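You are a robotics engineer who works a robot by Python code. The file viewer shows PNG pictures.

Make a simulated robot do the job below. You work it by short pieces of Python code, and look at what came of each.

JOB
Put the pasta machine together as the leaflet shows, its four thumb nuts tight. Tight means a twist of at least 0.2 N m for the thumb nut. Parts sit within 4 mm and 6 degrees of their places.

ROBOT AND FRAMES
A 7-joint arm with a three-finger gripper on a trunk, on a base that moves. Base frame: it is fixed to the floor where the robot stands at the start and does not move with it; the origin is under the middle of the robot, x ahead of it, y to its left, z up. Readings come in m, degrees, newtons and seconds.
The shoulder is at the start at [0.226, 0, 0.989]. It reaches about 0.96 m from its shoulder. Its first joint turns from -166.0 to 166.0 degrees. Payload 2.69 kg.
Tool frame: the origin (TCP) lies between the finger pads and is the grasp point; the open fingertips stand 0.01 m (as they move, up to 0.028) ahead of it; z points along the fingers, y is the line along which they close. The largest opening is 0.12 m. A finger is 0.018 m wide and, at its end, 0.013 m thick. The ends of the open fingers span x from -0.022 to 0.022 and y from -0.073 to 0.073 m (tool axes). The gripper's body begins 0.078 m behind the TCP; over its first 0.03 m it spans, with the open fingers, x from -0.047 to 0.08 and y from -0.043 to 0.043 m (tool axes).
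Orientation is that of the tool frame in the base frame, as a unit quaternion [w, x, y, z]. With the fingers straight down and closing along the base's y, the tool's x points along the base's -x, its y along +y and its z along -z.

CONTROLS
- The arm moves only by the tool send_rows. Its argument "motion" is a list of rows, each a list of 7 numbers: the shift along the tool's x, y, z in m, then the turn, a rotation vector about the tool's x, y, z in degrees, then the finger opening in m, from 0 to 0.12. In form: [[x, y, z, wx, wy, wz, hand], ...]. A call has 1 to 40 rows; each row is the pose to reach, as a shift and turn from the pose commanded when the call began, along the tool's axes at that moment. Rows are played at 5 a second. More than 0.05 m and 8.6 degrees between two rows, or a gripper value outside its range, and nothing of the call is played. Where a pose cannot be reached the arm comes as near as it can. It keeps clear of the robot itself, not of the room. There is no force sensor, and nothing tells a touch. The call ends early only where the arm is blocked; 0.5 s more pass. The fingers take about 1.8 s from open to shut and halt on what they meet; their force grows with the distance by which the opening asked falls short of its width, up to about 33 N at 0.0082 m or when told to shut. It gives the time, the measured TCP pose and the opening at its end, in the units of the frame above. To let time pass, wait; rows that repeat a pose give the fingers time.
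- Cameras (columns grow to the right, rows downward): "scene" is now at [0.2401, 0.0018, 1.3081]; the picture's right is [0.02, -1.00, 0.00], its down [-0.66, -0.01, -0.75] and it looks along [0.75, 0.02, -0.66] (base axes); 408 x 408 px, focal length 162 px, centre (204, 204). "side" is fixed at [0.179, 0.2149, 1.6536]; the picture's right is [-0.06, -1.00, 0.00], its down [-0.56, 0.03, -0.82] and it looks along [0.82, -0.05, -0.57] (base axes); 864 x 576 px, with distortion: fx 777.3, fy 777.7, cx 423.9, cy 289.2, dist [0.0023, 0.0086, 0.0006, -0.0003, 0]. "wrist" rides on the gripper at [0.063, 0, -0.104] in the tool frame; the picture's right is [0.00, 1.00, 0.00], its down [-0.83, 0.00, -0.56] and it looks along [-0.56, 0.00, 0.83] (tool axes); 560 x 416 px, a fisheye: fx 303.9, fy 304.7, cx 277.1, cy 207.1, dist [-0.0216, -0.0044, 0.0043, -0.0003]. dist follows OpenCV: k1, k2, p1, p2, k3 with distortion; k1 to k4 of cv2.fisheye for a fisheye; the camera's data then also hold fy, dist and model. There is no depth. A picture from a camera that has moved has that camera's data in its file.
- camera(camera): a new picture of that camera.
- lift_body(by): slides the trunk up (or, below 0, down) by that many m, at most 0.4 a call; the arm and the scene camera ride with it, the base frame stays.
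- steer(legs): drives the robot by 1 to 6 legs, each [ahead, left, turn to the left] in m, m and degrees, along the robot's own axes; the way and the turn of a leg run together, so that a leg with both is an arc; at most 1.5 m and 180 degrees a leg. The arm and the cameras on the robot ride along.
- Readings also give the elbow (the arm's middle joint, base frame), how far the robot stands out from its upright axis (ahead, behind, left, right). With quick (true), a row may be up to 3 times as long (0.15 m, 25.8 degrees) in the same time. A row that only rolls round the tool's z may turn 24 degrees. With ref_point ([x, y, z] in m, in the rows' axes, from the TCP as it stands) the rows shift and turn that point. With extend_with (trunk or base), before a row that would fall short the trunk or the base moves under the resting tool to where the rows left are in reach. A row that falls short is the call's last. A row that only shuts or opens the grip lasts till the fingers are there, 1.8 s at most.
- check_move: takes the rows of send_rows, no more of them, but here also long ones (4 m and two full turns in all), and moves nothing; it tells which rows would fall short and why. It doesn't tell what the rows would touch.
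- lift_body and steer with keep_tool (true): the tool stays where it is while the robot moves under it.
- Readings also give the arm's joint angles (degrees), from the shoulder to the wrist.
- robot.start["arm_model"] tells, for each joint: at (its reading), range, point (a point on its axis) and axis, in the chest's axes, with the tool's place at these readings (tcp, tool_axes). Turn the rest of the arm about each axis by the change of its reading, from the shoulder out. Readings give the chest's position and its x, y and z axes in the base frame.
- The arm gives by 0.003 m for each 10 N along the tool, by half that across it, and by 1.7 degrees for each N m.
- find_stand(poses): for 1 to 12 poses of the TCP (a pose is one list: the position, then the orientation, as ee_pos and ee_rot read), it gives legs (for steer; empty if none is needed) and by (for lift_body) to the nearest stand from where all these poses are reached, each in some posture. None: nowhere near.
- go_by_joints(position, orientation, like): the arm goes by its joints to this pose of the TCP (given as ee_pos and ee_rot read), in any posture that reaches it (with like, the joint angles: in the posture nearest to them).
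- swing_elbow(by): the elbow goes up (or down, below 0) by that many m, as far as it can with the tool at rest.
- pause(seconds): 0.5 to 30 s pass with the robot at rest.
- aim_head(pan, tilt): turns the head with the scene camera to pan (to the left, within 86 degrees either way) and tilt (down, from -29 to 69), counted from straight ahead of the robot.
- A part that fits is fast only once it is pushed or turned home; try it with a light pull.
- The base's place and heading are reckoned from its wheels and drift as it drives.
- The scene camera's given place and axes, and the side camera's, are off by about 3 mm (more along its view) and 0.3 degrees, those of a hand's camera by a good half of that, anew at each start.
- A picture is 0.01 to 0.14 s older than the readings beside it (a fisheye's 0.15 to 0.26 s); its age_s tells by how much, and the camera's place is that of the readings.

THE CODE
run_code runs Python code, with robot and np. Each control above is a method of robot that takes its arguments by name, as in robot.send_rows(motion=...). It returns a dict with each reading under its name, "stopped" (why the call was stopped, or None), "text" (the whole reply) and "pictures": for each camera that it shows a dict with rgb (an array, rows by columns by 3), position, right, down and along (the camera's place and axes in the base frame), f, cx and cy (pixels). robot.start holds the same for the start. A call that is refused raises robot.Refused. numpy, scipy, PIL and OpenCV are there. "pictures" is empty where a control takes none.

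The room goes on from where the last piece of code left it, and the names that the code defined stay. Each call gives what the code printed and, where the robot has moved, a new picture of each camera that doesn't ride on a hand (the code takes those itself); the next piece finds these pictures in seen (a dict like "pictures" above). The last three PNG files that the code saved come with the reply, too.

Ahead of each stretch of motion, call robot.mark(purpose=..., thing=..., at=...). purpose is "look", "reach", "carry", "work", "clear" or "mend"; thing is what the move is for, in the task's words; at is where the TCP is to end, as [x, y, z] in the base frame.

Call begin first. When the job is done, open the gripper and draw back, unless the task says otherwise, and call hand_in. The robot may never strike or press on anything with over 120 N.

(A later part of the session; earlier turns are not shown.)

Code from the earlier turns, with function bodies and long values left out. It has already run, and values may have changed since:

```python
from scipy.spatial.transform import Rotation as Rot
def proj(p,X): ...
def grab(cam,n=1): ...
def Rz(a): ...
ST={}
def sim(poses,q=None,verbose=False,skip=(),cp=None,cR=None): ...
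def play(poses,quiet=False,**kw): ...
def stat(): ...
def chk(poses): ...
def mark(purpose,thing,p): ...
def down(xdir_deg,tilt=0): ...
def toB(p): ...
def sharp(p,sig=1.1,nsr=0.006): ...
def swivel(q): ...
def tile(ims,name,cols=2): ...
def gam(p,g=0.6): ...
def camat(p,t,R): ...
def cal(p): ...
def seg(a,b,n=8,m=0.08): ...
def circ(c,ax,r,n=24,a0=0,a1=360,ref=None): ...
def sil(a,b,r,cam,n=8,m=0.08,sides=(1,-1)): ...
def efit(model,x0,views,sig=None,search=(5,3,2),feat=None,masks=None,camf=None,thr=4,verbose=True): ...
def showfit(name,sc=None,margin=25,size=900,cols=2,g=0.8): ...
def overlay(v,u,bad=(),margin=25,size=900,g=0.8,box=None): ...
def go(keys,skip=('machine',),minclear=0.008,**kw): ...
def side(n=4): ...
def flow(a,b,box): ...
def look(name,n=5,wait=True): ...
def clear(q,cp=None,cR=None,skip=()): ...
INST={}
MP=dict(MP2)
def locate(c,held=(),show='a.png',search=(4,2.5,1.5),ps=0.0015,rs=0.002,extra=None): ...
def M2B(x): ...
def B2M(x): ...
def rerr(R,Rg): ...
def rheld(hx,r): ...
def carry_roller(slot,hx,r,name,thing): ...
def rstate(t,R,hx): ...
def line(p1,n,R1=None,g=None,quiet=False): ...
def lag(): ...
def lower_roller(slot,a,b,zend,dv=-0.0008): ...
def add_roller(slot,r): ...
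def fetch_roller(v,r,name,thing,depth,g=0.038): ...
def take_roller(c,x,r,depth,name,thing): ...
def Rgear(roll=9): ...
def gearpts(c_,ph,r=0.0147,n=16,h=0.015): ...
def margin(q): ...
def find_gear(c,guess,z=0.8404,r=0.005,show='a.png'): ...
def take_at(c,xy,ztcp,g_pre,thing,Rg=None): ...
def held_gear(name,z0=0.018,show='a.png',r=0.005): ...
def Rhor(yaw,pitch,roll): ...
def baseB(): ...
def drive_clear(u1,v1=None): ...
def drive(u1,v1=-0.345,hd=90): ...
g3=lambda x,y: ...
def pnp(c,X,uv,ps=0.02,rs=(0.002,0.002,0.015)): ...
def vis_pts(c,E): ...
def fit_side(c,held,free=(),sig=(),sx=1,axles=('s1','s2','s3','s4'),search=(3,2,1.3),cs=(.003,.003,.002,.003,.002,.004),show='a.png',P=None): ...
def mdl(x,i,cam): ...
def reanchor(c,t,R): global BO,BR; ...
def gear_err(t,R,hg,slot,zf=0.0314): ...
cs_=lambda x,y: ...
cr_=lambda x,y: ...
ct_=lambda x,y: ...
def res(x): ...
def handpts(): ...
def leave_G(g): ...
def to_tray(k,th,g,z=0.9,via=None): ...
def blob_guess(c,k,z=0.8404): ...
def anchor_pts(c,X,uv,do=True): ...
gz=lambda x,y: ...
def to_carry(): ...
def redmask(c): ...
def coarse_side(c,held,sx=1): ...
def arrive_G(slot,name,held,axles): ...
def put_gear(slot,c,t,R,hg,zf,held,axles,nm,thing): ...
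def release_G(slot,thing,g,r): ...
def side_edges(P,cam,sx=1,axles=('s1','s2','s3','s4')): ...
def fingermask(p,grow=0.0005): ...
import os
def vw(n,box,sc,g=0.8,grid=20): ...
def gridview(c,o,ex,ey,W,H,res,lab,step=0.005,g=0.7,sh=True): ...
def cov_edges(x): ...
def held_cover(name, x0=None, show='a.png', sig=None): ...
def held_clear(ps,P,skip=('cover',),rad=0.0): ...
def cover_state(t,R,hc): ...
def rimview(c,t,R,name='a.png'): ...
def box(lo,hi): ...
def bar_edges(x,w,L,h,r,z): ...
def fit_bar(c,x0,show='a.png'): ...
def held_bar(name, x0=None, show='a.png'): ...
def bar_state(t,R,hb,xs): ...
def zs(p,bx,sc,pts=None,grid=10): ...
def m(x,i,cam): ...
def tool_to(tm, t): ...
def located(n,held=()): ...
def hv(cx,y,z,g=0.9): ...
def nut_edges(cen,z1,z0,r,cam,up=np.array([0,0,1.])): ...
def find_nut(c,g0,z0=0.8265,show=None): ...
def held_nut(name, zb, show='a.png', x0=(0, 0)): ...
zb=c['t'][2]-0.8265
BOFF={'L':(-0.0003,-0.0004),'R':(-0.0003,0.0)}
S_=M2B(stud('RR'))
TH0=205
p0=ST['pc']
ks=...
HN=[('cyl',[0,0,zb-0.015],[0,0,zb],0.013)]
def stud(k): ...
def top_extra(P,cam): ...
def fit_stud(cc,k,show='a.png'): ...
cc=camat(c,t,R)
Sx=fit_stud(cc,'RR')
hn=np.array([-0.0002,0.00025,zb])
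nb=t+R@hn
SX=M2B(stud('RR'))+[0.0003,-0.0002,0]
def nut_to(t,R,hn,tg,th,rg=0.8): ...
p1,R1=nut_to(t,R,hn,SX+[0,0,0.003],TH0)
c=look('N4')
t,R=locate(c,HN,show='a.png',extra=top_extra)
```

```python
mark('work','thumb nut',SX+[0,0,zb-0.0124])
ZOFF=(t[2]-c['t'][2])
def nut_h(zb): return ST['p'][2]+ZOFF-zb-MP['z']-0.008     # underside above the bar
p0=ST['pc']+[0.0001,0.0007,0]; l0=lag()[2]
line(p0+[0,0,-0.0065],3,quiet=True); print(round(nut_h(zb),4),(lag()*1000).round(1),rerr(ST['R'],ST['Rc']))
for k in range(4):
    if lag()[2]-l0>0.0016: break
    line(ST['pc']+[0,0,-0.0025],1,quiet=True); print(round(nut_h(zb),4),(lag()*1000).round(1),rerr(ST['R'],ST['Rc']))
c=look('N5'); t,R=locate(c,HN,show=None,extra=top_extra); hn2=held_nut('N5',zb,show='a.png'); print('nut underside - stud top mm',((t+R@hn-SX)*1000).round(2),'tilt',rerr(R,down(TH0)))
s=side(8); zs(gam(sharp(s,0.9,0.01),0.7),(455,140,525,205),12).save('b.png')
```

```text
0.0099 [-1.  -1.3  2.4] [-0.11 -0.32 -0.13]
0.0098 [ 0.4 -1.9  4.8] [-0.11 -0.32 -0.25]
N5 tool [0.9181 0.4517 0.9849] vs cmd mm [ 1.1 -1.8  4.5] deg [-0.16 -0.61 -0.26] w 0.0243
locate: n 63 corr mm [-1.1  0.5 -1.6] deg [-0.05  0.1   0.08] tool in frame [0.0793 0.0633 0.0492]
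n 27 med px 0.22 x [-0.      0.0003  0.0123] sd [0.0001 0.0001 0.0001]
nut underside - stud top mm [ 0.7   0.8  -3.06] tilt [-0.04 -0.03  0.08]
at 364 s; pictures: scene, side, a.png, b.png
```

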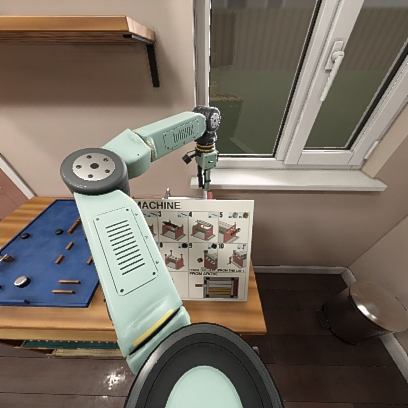

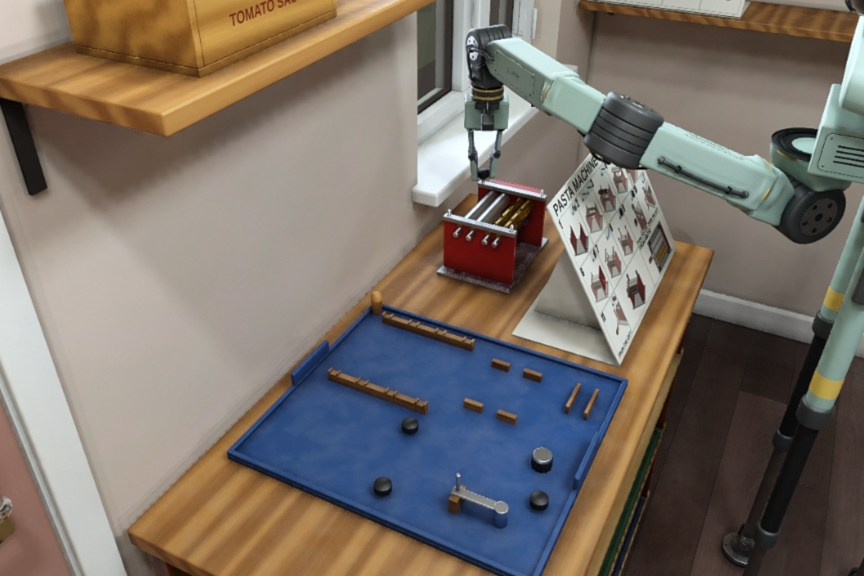

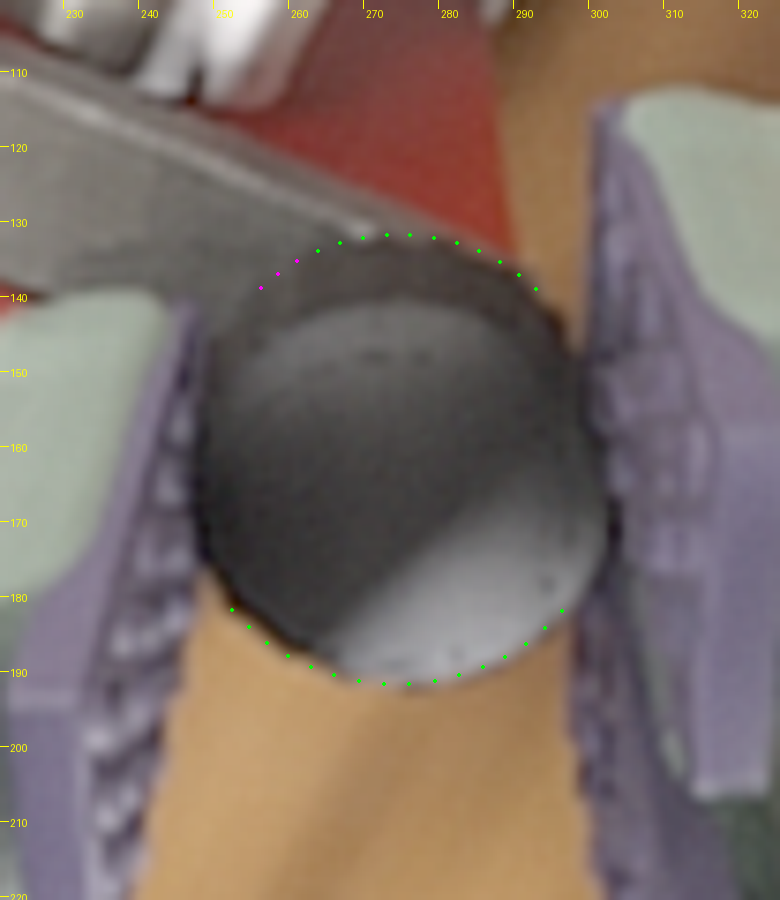

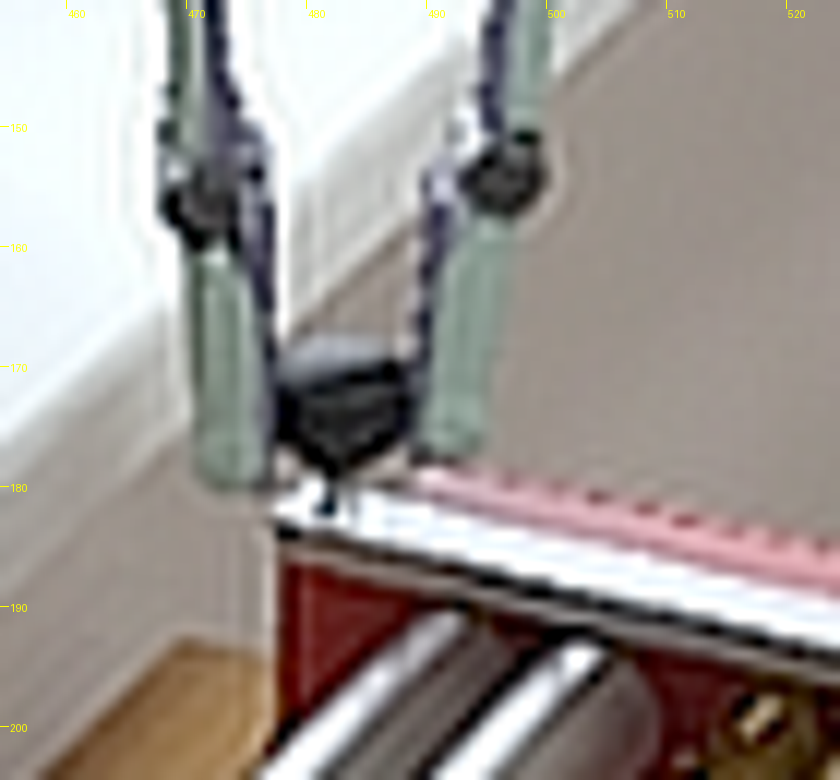

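```python
def theta(R=None):
    R=ST['R'] if R is None else R; return np.degrees(np.arctan2(R[1,0],R[0,0]))
def roll_rows(deg,dz=0.0,g=None,step=22,p0=None,R0=None,dxy=(0,0)):
    n=int(np.ceil(abs(deg)/step)); p0=ST['pc'] if p0 is None else p0; R0=ST['Rc'] if R0 is None else R0; g=ST['g'] if g is None else g
    return [(p0+np.array([dxy[0],dxy[1],dz])*i/n,R0@Rz(deg*i/n),g) for i in range(1,n+1)]
def rep(zb): print('h %.4f'%nut_h(zb),'lag',(lag()*1000).round(1),'rot',rerr(ST['R'],ST['Rc']),'J7',ST['q'][6],'w',ST['w'],'t',ST['r']['time'])
ps=roll_rows(155,-0.0005); print(sim(roll_rows(310),skip=('machine',)))
try: print(chk(ps))
except Exception as e: print('refused',e)
play(roll_rows(155),quiet=True); rep(zb)
play(roll_rows(155),quiet=True); rep(zb)
c=look('N6'); vw('N6',(200,80,350,230),6,0.55,10).save('a.png')
s=side(8); zs(gam(sharp(s,0.9,0.01),0.7),(455,140,525,205),12).save('b.png')
```

```text
(array([-40.143 ,  99.4398,  73.9918,  78.7307,  83.9769, 107.5877, 153.7282]), np.float64(0.0), (-0.015, 'elbow-leaf', 14))
every row is in reach
h 0.0068 lag [ 0.  -2.5  1.8] rot [-0.39 -0.36 -0.07] J7 -0.4 w 0.0243 t 366.4
h 0.0071 lag [-0.6 -2.1  2.1] rot [ 0.07 -0.37 -0.2 ] J7 154.6 w 0.0243 t 368.6
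N6 tool [0.9172 0.4528 0.9828] vs cmd mm [ 0.3 -0.8  2.4] deg [ 0.05 -0.67 -0.33] w 0.0243
at 369 s; pictures: scene, side, a.png, b.png
```

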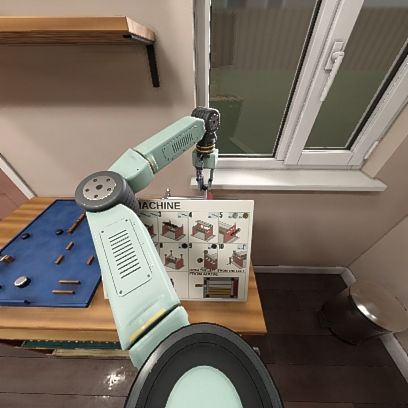

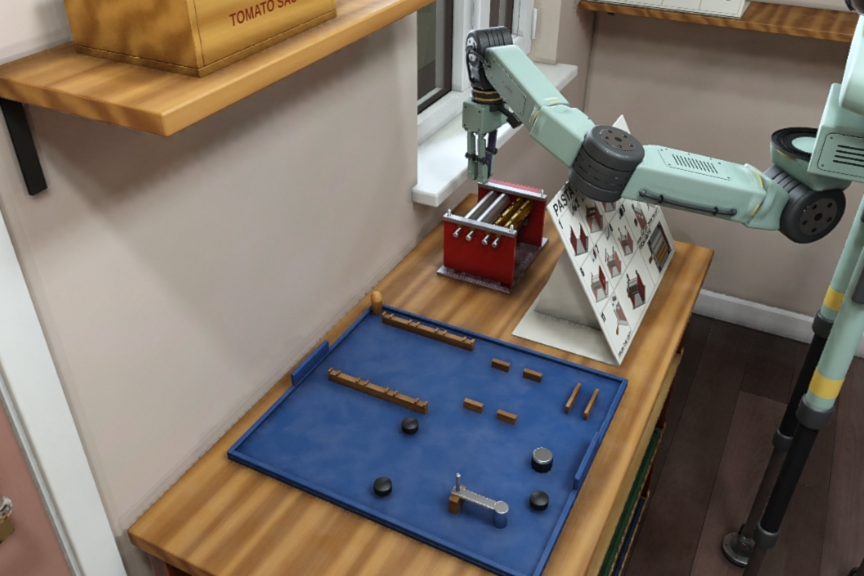

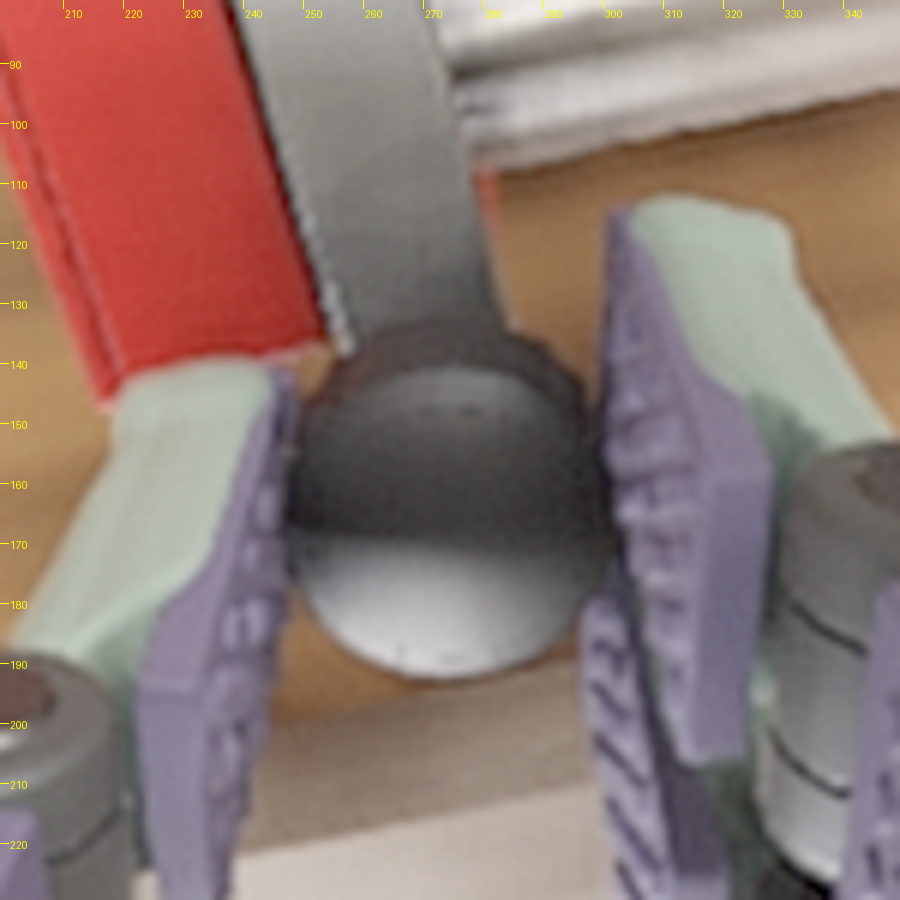

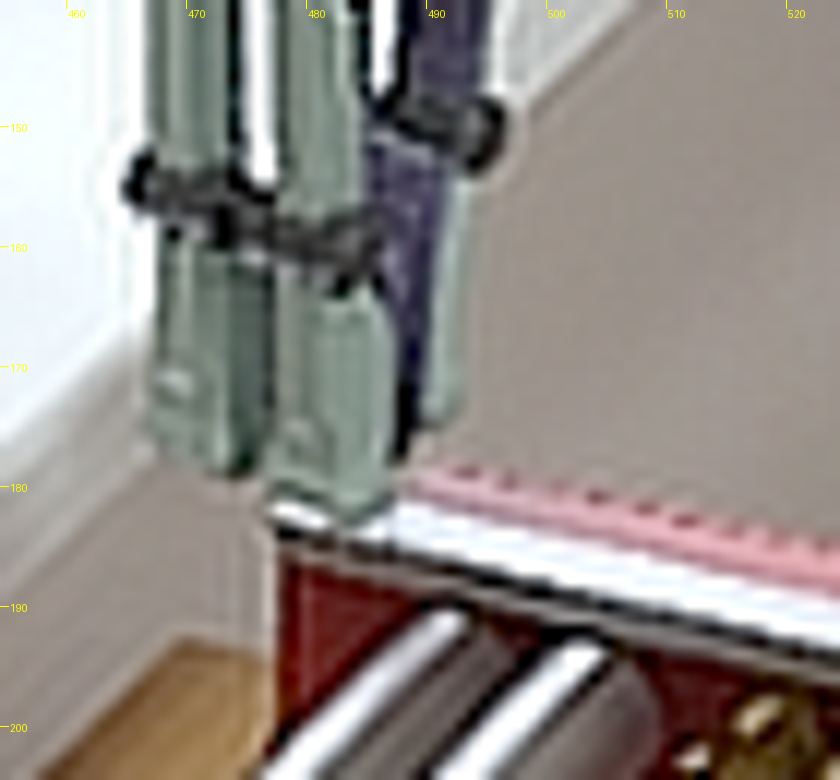

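```python
stat(); print(swivel(ST['q']),clear(ST['q'],skip=('machine',)))
s=side(8)
for nm in ('S8','Sc'):
    a=globals()[nm]
    for bx in ((600,250,690,340),(520,300,600,350)):
        try: print(nm,bx,flow(a['rgb'],s['rgb'],bx))
        except Exception as e: print(e)
sc_=toB(grab('scene',6))
tile([zs(gam(sharp(s,0.9,0.01),0.8),(530,100,690,240),6,grid=20),zs(gam(sharp(sc_,0.9,0.01),0.8),(60,120,220,260),6,grid=20)],'a.png',2)
```

```text
t 369.1 p [0.9162 0.4514 0.9826] err mm [-0.7 -2.1  2.2] deg [-0.   -0.46 -0.2 ] w 0.0243 q [-41.9 104.1  79.3  79.4  77.8 102.6 154.6] elbow [0.717 0.161 1.129] chest z 1.036
88.9815892739017 (0.007, 'elbow-leaf')
S8 (600, 250, 690, 340) [-0.11  0.27]
S8 (520, 300, 600, 350) [ 0.26 -0.01]
Sc (600, 250, 690, 340) [-0.1   0.26]
Sc (520, 300, 600, 350) [0.28 0.01]
at 369 s; pictures: a.png
```

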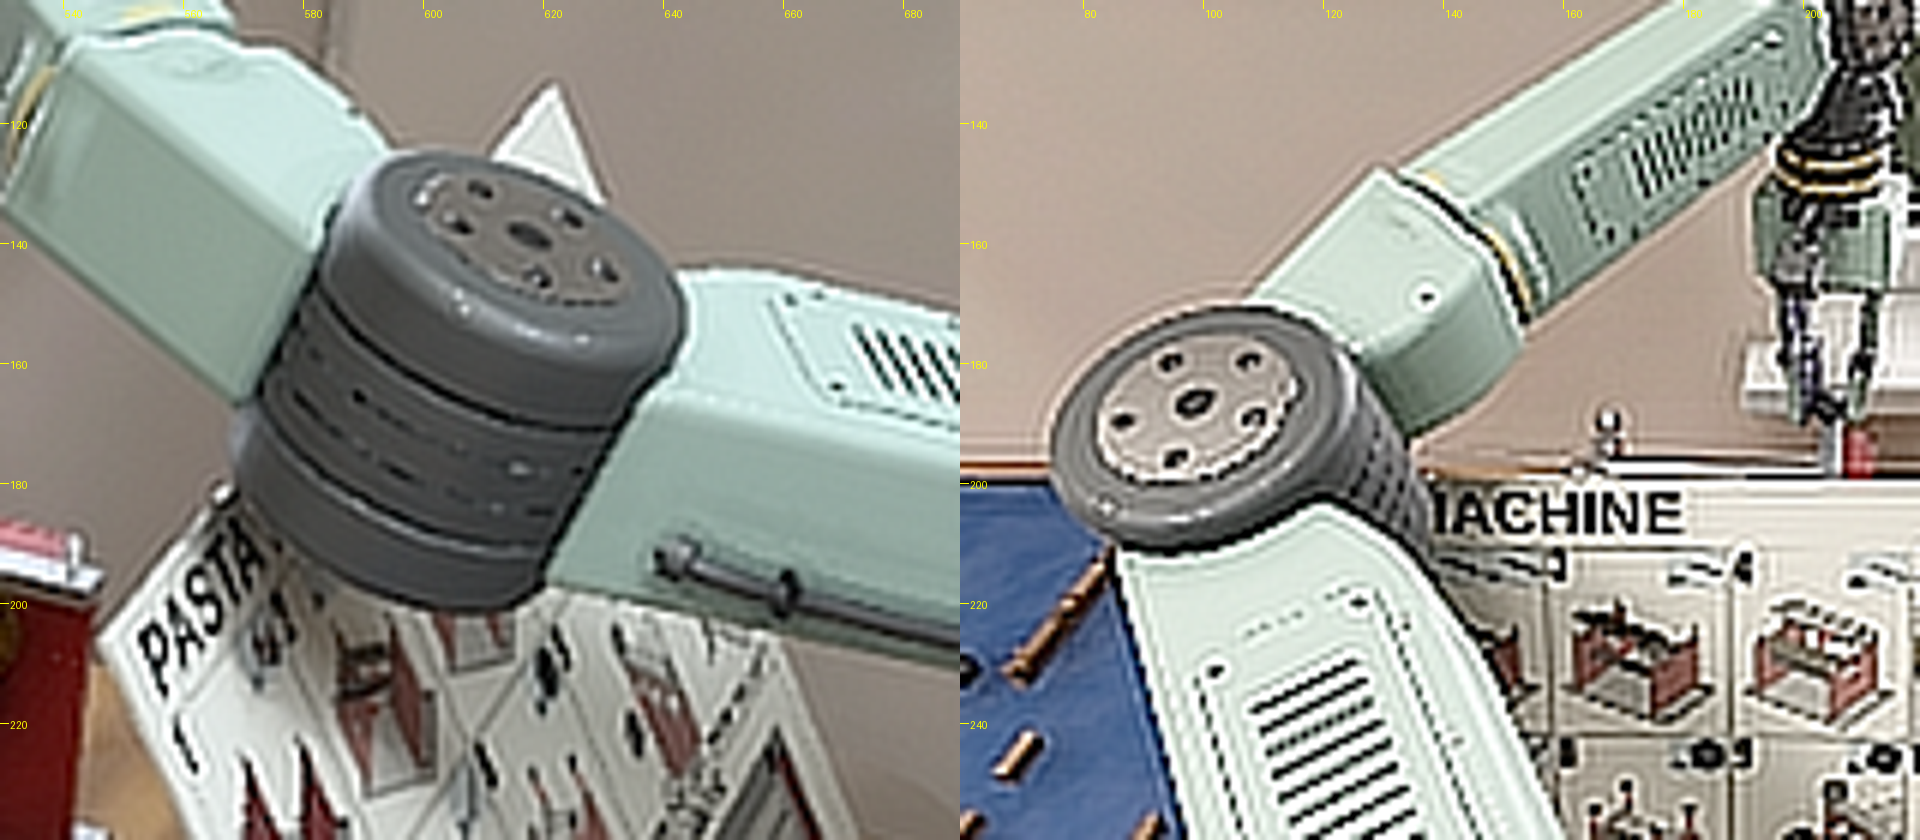

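```python
play(roll_rows(-0.01,0)[:0]+[(ST['pc']+[0,0,-0.0022],ST['Rc'],0)],quiet=True); rep(zb); print(clear(ST['q'],skip=('machine',)))
c=look('N7'); hn2=held_nut('N7',zb,show=None); hn2=held_nut('N6',zb,show=None)
t,R=locate(c,HN,show='a.png',extra=top_extra); print('nut underside - stud top mm',((t+R@hn-SX)*1000).round(2))
c6=cal('N6'); t6,R6=locate(c6,HN,show=None,extra=top_extra); print('before',((t6+R6@hn-SX)*1000).round(2))
```

```text
h 0.0048 lag [-0. -2.  2.] rot [-0.   -0.46 -0.2 ] J7 154.4 w 0.0243 t 369.7
(0.007, 'elbow-leaf')
N7 tool [0.9167 0.4525 0.9802] vs cmd mm [-0.2 -1.1  2. ] deg [ 0.04 -0.35 -0.23] w 0.0243
n 25 med px 0.15 x [-0.0001  0.0002  0.0123] sd [0.0001 0.0001 0.0001]
n 25 med px 0.2 x [-0.0001  0.0001  0.0123] sd [0.0001 0.0001 0.0001]
locate: n 75 corr mm [-0.5  0.5 -1. ] deg [ 0.03 -0.05  0.21] tool in frame [0.0786 0.0641 0.0452]
nut underside - stud top mm [-0.36  1.64 -7.08]
locate: n 74 corr mm [-1.2  0.4 -1.1] deg [ 0.06 -0.03  0.19] tool in frame [0.0783 0.0643 0.0476]
before [-0.49  1.9  -4.62]
at 370 s; pictures: scene, side, a.png
```

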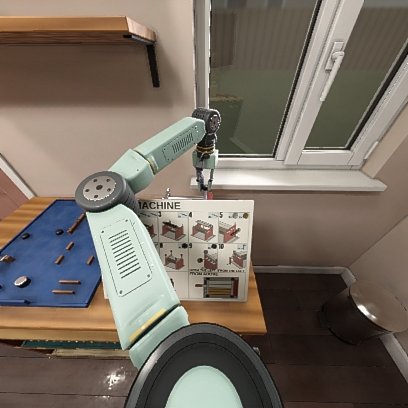

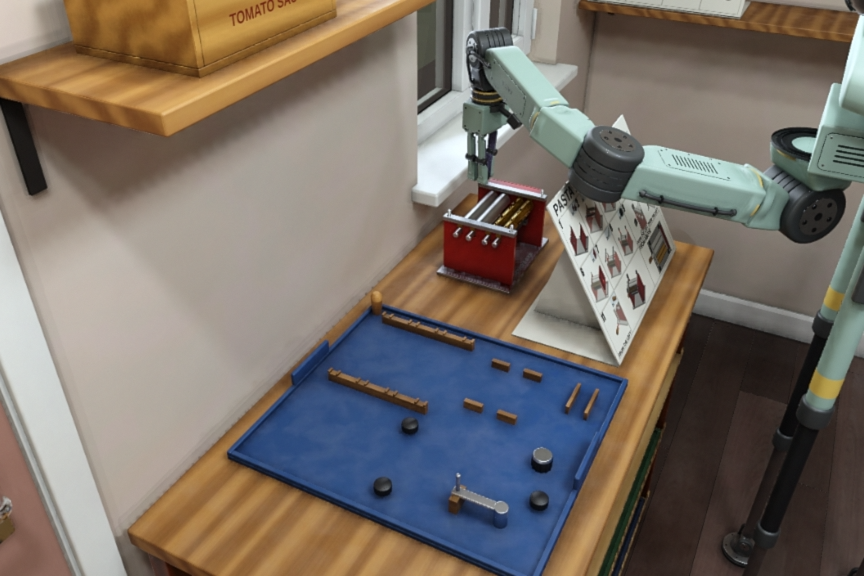

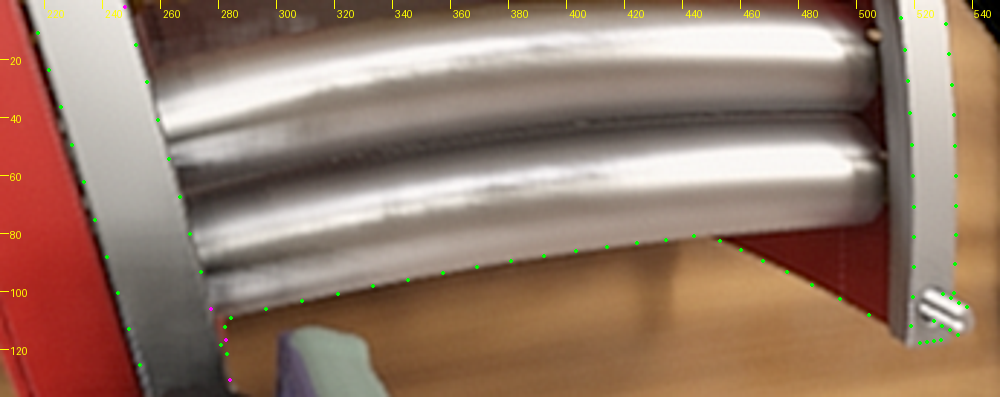

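```python
for k in range(3):
    play([(ST['pc']+[0,-0.0003,-0.0025],ST['Rc'],0)],quiet=True); rep(zb)
    if lag()[2]>0.0035: break
print(clear(ST['q'],skip=('machine',)))
c=look('N8'); hn2=held_nut('N8',zb,show=None)
t,R=locate(c,HN,show=None,extra=top_extra); print('nut underside - stud top mm',((t+R@hn-SX)*1000).round(2))
```

```text
h 0.0032 lag [ 0.6 -1.5  2.9] rot [-0.07 -0.54 -0.2 ] J7 154.3 w 0.0243 t 370.6
h 0.0032 lag [ 0.6 -1.3  5.4] rot [ 0.18 -0.6  -0.05] J7 154.3 w 0.0243 t 371.0
(0.006, 'elbow-leaf')
N8 tool [0.9178 0.4525 0.9783] vs cmd mm [ 0.9 -0.5  5.1] deg [ 0.4  -0.67 -0.26] w 0.0243
n 25 med px 0.2 x [-0.0002  0.0004  0.0123] sd [0.0001 0.0001 0.0001]
locate: n 60 corr mm [-1.   0.2 -1.1] deg [0.02 0.04 0.13] tool in frame [0.0792 0.0638 0.0431]
nut underside - stud top mm [ 0.36  1.56 -9.18]
at 371 s; pictures: scene, side
```

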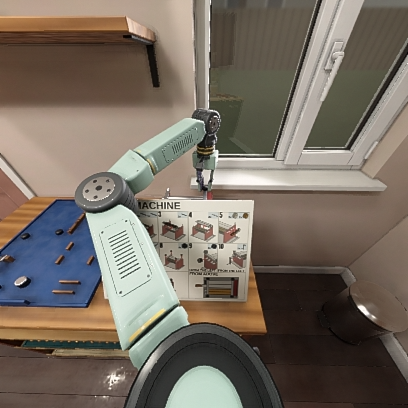

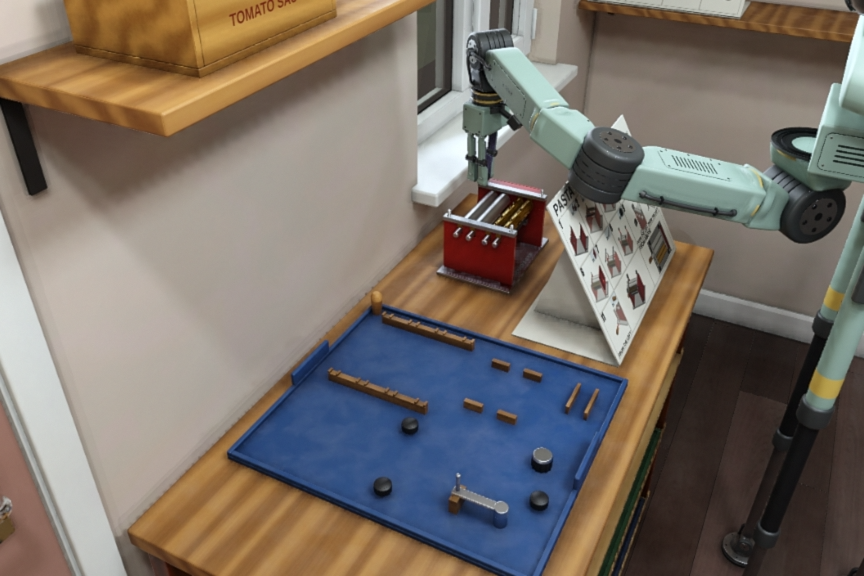

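```python
def wind_back(dz,j7=-163,g=0.035,dxy=(0,0),close=True):
    p1=ST['pc']+[dxy[0],dxy[1],dz]; R0=ST['Rc']; deg=(j7-ST['q'][6])*1.01
    ps=[(p1,R0,ST['g']),(p1,R0,g)]+roll_rows(deg,g=g,p0=p1,R0=R0,step=23.5)
    ok=play(ps,quiet=True); print('wound back: psi',round(swivel(ST['q']),1),clear(ST['q'],skip=('machine',)),ST['q']); return ok
wind_back(0.0032,dxy=(0,0.0))
c=look('N9'); t,R=locate(c,(),show=None,extra=top_extra); cc=camat(c,t,R)
zb2=t[2]-MP['z']-0.008-0.0032; print(zb2)
x=efit(lambda x,i,cam:nut_edges(x[:2],x[3]+0.0135,x[3],x[2],cam),[SX[0],SX[1],0.0123,MP['z']+0.0112],[cc],[.002,.002,.0001,.0001],search=(3,2,1.3)); showfit('a.png',size=800,margin=30,g=0.6)
print('nut - stud',(x[:2]-SX[:2])*1000,'nut in tool',R.T@(np.r_[x[:2],x[3]]-t)*1000)
```

```text
wound back: psi 72.9 (0.057, 'elbow-leaf') [ -42.9  114.1   91.6   79.8   66.2   92.6 -163. ]
N9 tool [0.9161 0.452  0.9788] vs cmd mm [-0.8 -1.   2.3] deg [-0.06 -0.33 -0.22] w 0.0354
locate: n 67 corr mm [-0.2  0.4 -1. ] deg [-0.08  0.13  0.14] tool in frame [0.0782 0.0634 0.0436]
0.03239719028866238
n 30 med px 0.13 x [0.9178 0.4526 0.0123 0.9453] sd [0.0001 0.0001 0.     0.0001]
nut - stud [1.4042 0.897 ] nut in tool [-1.8286 -1.0118 32.3917]
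at 376 s; pictures: scene, side, a.png
```

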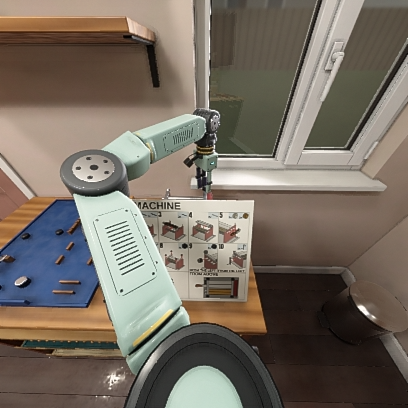

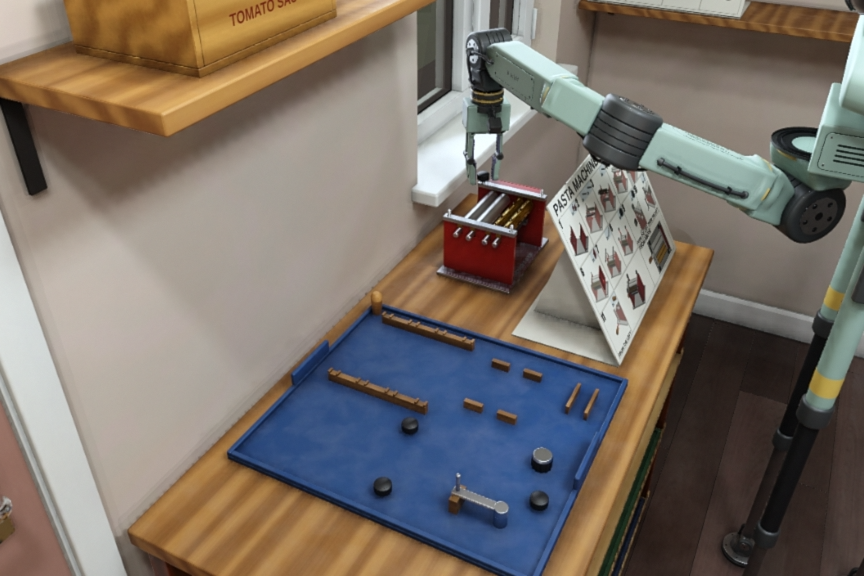

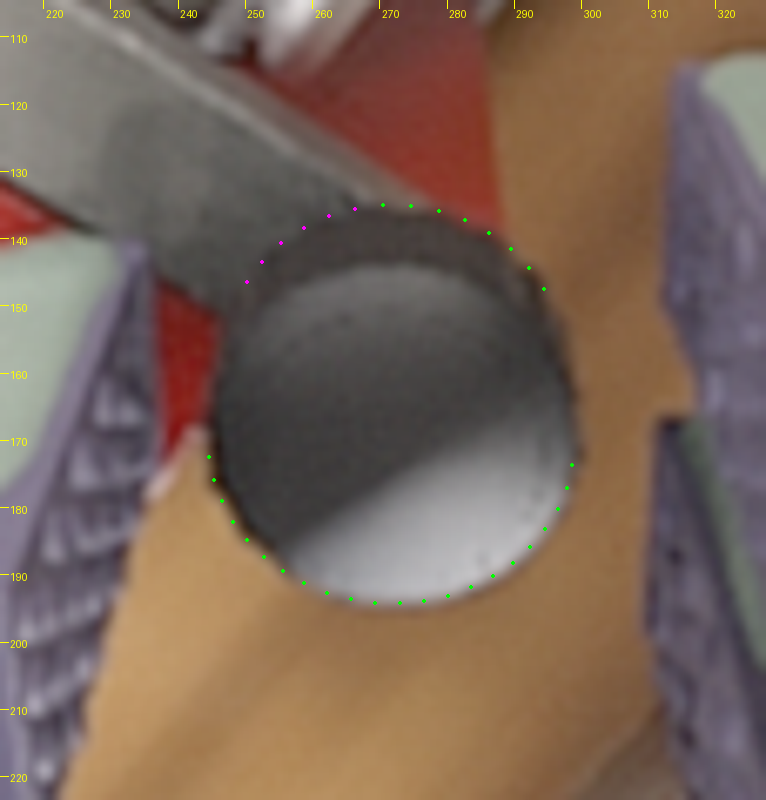

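```python
p1=ST['pc']+[0.0007,0.0004,-0.0004]; R0=ST['Rc']; GN=0.0195
play([(p1,R0,0.035),(p1,R0,GN)],quiet=True); rep(zb)
c=look('N10'); hn2=held_nut('N10',zb,show=None,x0=(-0.001,0))
play([(ST['pc']+[0,0,-0.002],R0,GN)],quiet=True); rep(zb)
for k in range(2):
    play(roll_rows(125,-0.0005),quiet=True); rep(zb); print(clear(ST['q'],skip=('machine',)))
    if abs(rerr(ST['R'],ST['Rc'])[2])>0.5: break
c=look('N11'); hn2=held_nut('N11',zb,show='a.png',x0=(-0.001,0)); t,R=locate(c,HN,show=None,extra=top_extra); print('nut underside - stud top mm',((t+R@hn-SX)*1000).round(2))
```

```text
h 0.0023 lag [ 1.5 -1.6  1.7] rot [-0.22 -0.37 -0.07] J7 -162.9 w 0.0245 t 377.1
N10 tool [0.9189 0.452  0.9773] vs cmd mm [ 1.2 -1.4  1.3] deg [-0.36 -0.33 -0.29] w 0.0245
n 27 med px 0.18 x [-0.0005  0.0002  0.0123] sd [0.0001 0.0001 0.0001]
h 0.0023 lag [ 1.5 -1.6  3.7] rot [-0.22 -0.37 -0.07] J7 -162.9 w 0.0245 t 377.9
h 0.0027 lag [-0.4 -3.   4.6] rot [-0.06 -0.53  0.02] J7 -40.9 w 0.0245 t 379.6
(0.018, 'elbow-leaf')
h 0.0023 lag [-1.6 -0.8  4.7] rot [ 0.2  -0.27  0.03] J7 84.0 w 0.0245 t 381.2
(0.01, 'elbow-leaf')
N11 tool [0.9162 0.4525 0.977 ] vs cmd mm [-1.4 -0.8  4. ] deg [ 0.32 -0.2  -0.08] w 0.0245
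n 26 med px 0.12 x [-0.0005  0.0003  0.0122] sd [0.0001 0.0001 0.0001]
locate: n 78 corr mm [-0.6 -0.2 -1.3] deg [0.   0.04 0.11] tool in frame [0.0779 0.0634 0.0416]
nut underside - stud top mm [ -1.27   0.8  -10.6 ]
at 382 s; pictures: scene, side, a.png
```

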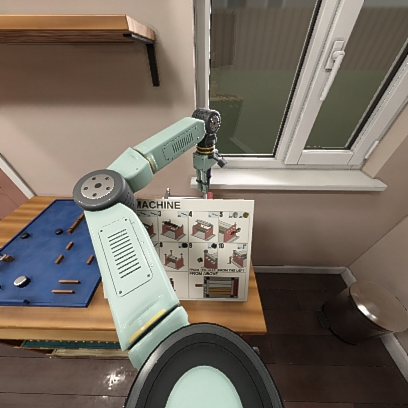

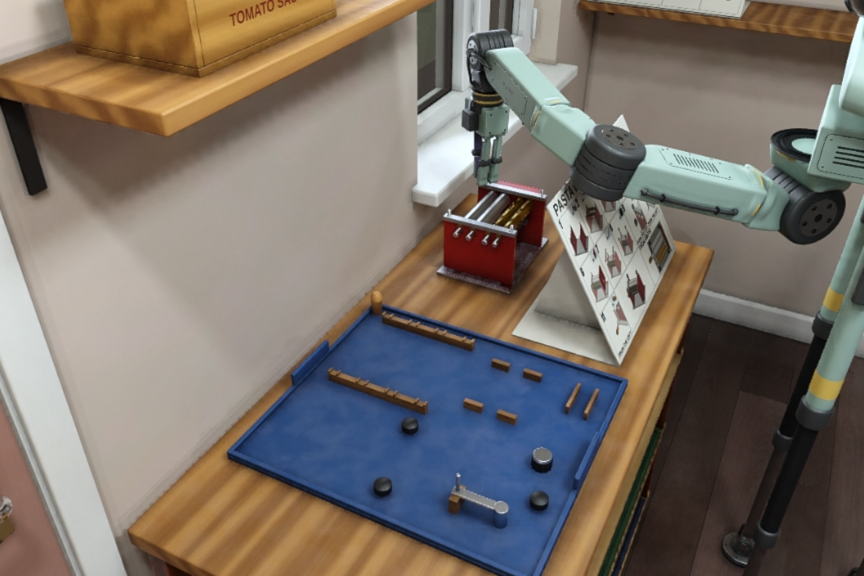

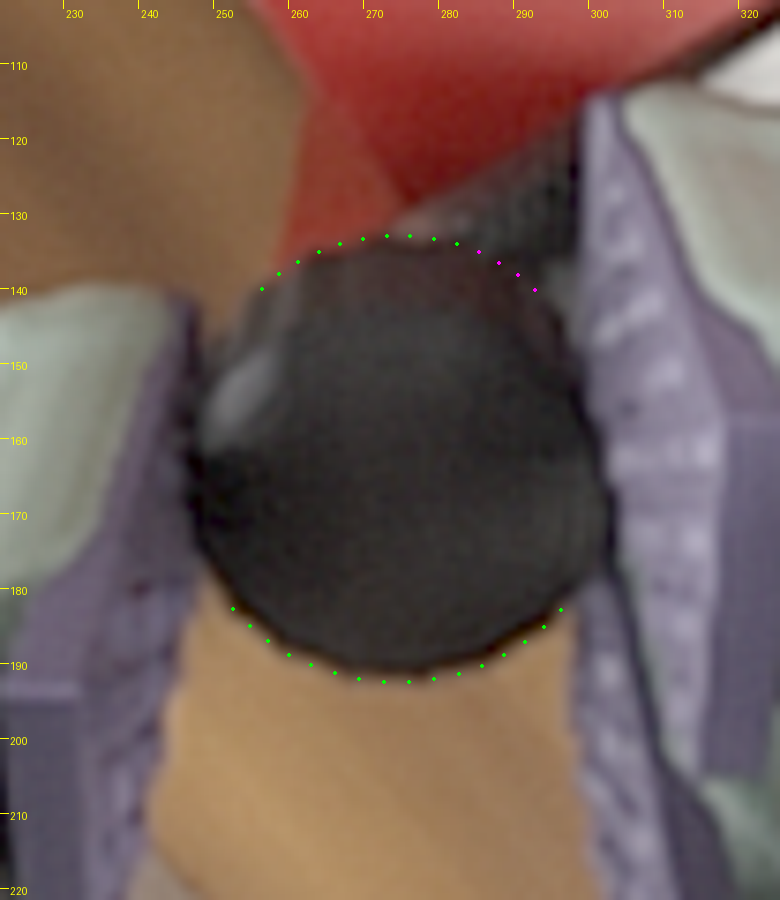

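```python
print(sorted(os.listdir('pics'))[-6:],len(os.listdir('pics')))
wind_back(0.0022,dxy=(-0.0004,-0.0008))
NS={}; NS['RR1']=side(10)
c=look('N12'); t,R=locate(c,(),show=None,extra=top_extra); cc=camat(c,t,R)
def nut_on_stud(cc,S,h0,show='a.png'):
    x=efit(lambda x,i,cam:nut_edges(S[:2]+x[:2],MP['z']+0.008+x[2]+0.0165,MP['z']+0.008+x[2]+0.003,0.0123,cam),[0,0,h0],[cc],[.00005,.00005,.005],search=(3,2,1.3),verbose=False)
    x2=efit(lambda x,i,cam:nut_edges(S[:2]+x[:2],MP['z']+0.008+h0+0.0165,MP['z']+0.008+h0+0.003,0.0123,cam),[0,0],[cc],[.003,.003],search=(3,2,1.3),verbose=False)
    if show: showfit(show,size=700,margin=30,g=0.6)
    print('nut height if on axis %.4f'%x[2],'| offset at h0 mm',(x2*1000).round(2),'| tool off stud',((cc['t']-S)*1000).round(1)); return x[2]
nut_on_stud(cc,SX,0.003)
c9=cal('N9'); t9,R9=locate(c9,(),show=None,extra=top_extra); nut_on_stud(camat(c9,t9,R9),SX,0.003,None)
zs(gam(sharp(NS['RR1'],0.9,0.01),0.6),(460,155,510,195),18,proj(NS['RR1'],np.array([SX+[-0.0123,0,z] for z in np.arange(-0.0124,0.012,0.004)]))).save('b.png')
```

```text
['996_scene.json', '996_scene.png', '996_side.json', '996_side.png', '999_wrist.json', '999_wrist.png'] 1878
wound back: psi 71.1 (0.06, 'fore-leaf') [ -42.7  115.1   93.1   79.7   65.1   91.9 -162.2]
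N12 tool [0.9157 0.452  0.9764] vs cmd mm [-1.5 -0.6  1.2] deg [-0.15 -0.09 -0.19] w 0.0353
locate: n 64 corr mm [ 0.2 -0.1 -0.7] deg [0.02 0.08 0.05] tool in frame [0.0782 0.063  0.0416]
nut height if on axis 0.0016 | offset at h0 mm [-0.49 -0.84] | tool off stud [-0.5  0.2 21.2]
locate: n 67 corr mm [-0.2  0.4 -1. ] deg [-0.08  0.13  0.14] tool in frame [0.0782 0.0634 0.0436]
nut height if on axis 0.0027 | offset at h0 mm [-0.06 -0.16] | tool off stud [-0.5  0.6 23.2]
at 386 s; pictures: scene, side, a.png, b.png
```

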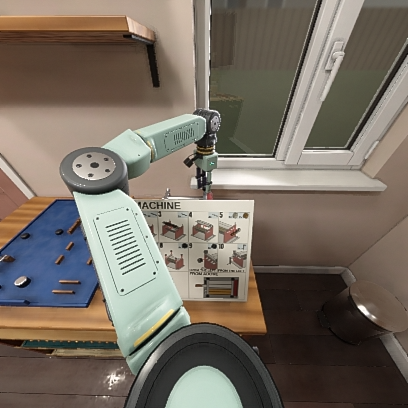

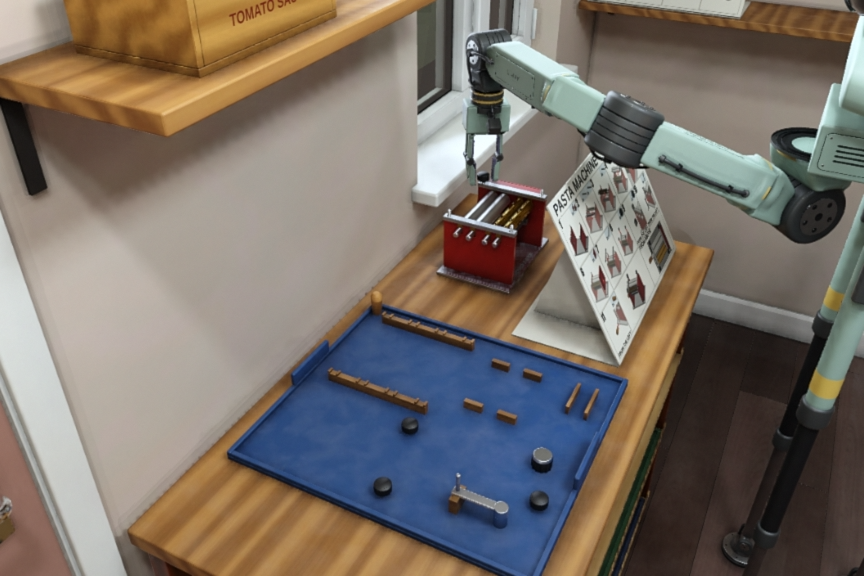

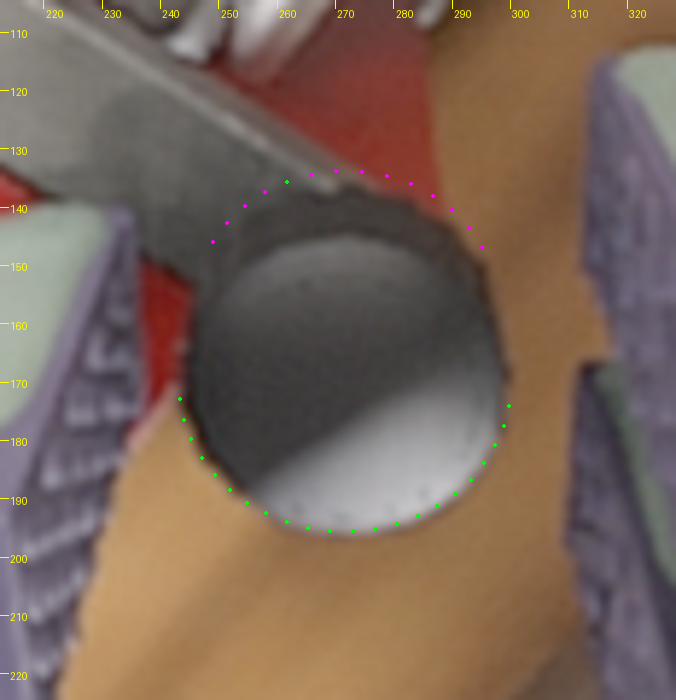

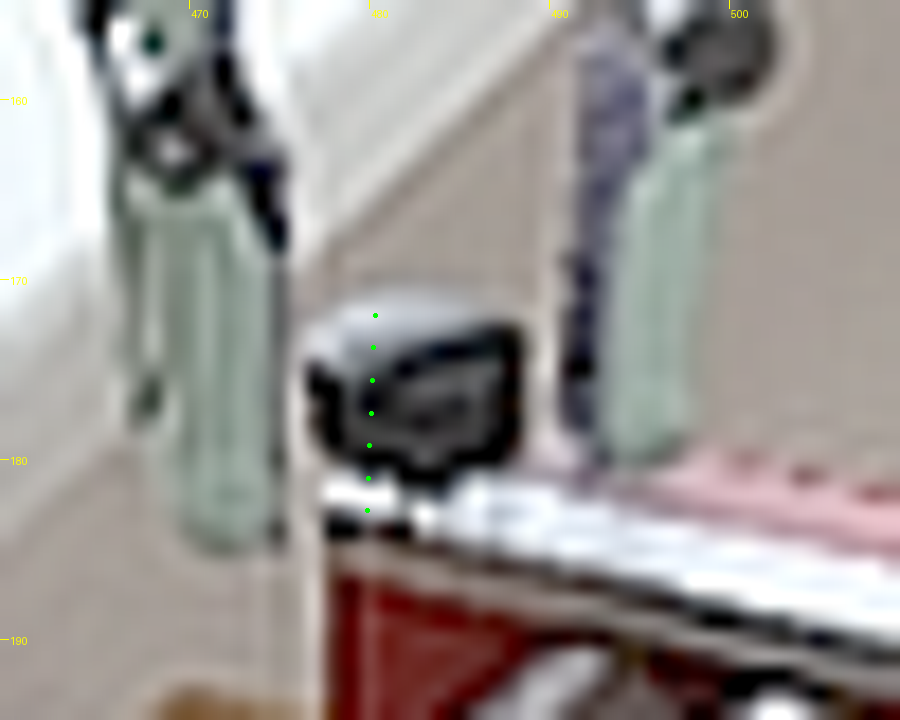

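```python
def stroke(total=260,pre=0.0015,dz=-0.0008,g=0.0195,parts=2,dxy=(0,0),lim=0.45):
    p1=ST['pc']+[dxy[0],dxy[1],0]; R0=ST['Rc']
    if ST['g']>0.026: play(([(p1,R0,ST['g'])] if np.any(dxy) else [])+[(p1,R0,g),(p1+[0,0,-pre],R0,g)],quiet=True); rep(zb)
    for k in range(parts):
        play(roll_rows(total/parts,dz/parts),quiet=True); rep(zb); cl=clear(ST['q'],skip=('machine',))
        if cl[0]<0.012: print(cl)
        if rerr(ST['R'],ST['Rc'])[2]>lim: return True
    return False
tight=stroke(260,dxy=(0.0003,0))
c=look('N13'); hn2=held_nut('N13',zb-0.003,show='a.png',x0=(0.001,0))
```

```text
h 0.0014 lag [-2.7 -2.5  3.1] rot [-0.23 -0.12 -0.11] J7 -162.1 w 0.0244 t 387.0
h 0.0026 lag [-0.4 -0.9  4.7] rot [ 0.22 -0.32 -0.2 ] J7 -35.1 w 0.0244 t 388.6
h 0.0008 lag [ 0.4 -1.1  3.3] rot [ 0.22 -0.3  -0.42] J7 94.3 w 0.0244 t 390.3
(0.01, 'elbow-leaf')
N13 tool [0.9181 0.4511 0.9757] vs cmd mm [ 0.6 -1.4  2.8] deg [ 0.18 -0.41 -0.5 ] w 0.0244
n 20 med px 0.12 x [-0.0003  0.0003  0.0128] sd [0.0001 0.0001 0.0001]
at 391 s; pictures: scene, side, a.png
```

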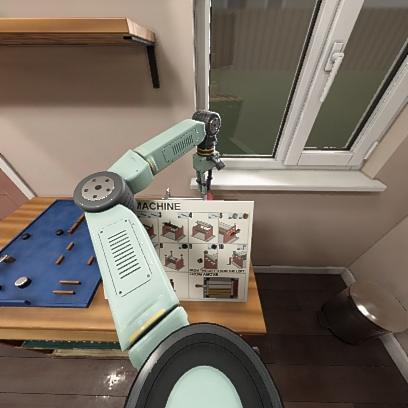

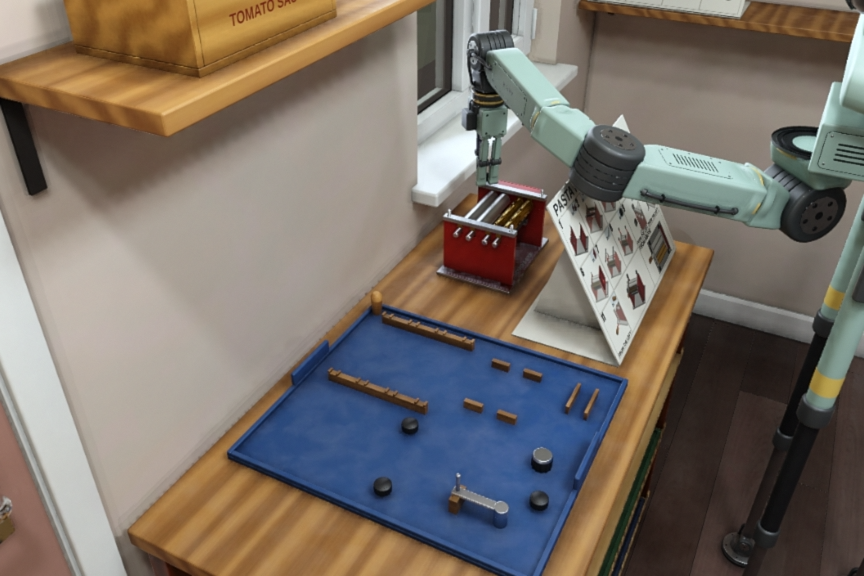

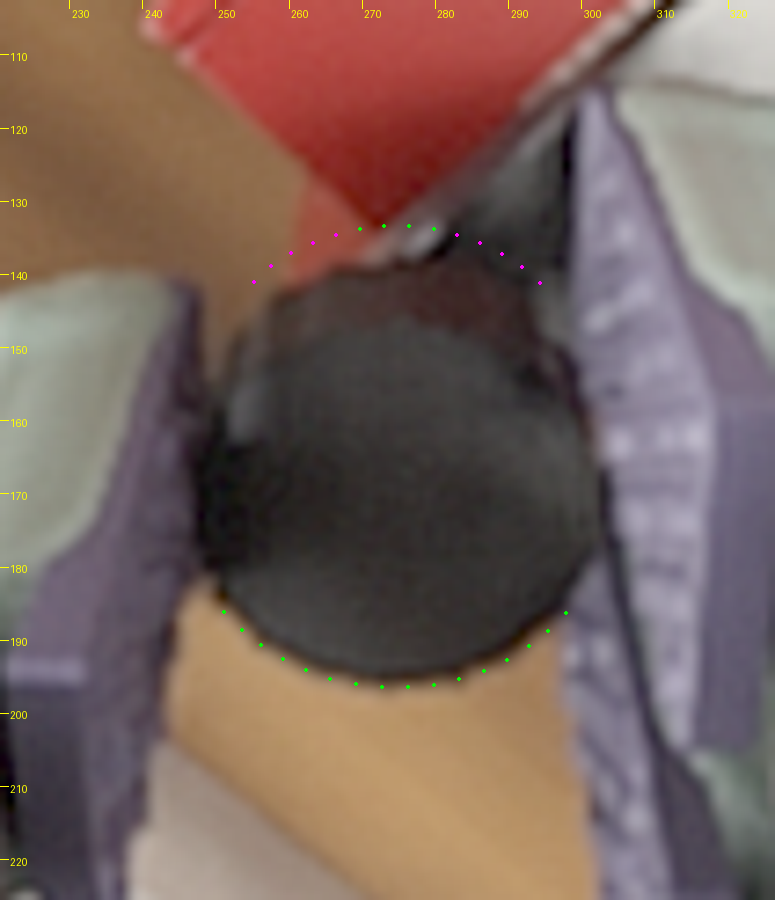

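```python
wind_back(0.0015,dxy=(0.0004,0))
NS['RR2']=side(10); print('side flow',flow(NS['RR1']['f32'],NS['RR2']['f32'],(476,167,490,178)),'ref',flow(NS['RR1']['f32'],NS['RR2']['f32'],(440,205,520,290)))
c=look('N14',wait=False)
tight=stroke(260); print(tight)
```

```text
wound back: psi 69.8 (0.062, 'fore-leaf') [ -42.7  116.    94.1   79.9   63.9   90.9 -161.8]
side flow [0.03 0.38] ref [ 0.02 -0.  ]
N14 tool [0.9165 0.451  0.9763] vs cmd mm [-1.5 -1.6  1.8] deg [-0.08 -0.31 -0.14] w 0.0357
h 0.0010 lag [-1.2 -2.3  3.5] rot [-0.18 -0.22  0.15] J7 -161.9 w 0.0245 t 395.8
h 0.0003 lag [-1.1  0.2  3.2] rot [ 0.06 -0.35 -0.33] J7 -34.7 w 0.024 t 397.5
h -0.0005 lag [-0.6 -0.8  2.8] rot [ 0.06 -0.51 -0.07] J7 94.4 w 0.024 t 399.0
(0.009, 'elbow-leaf')
False
at 399 s; pictures: scene, side
```

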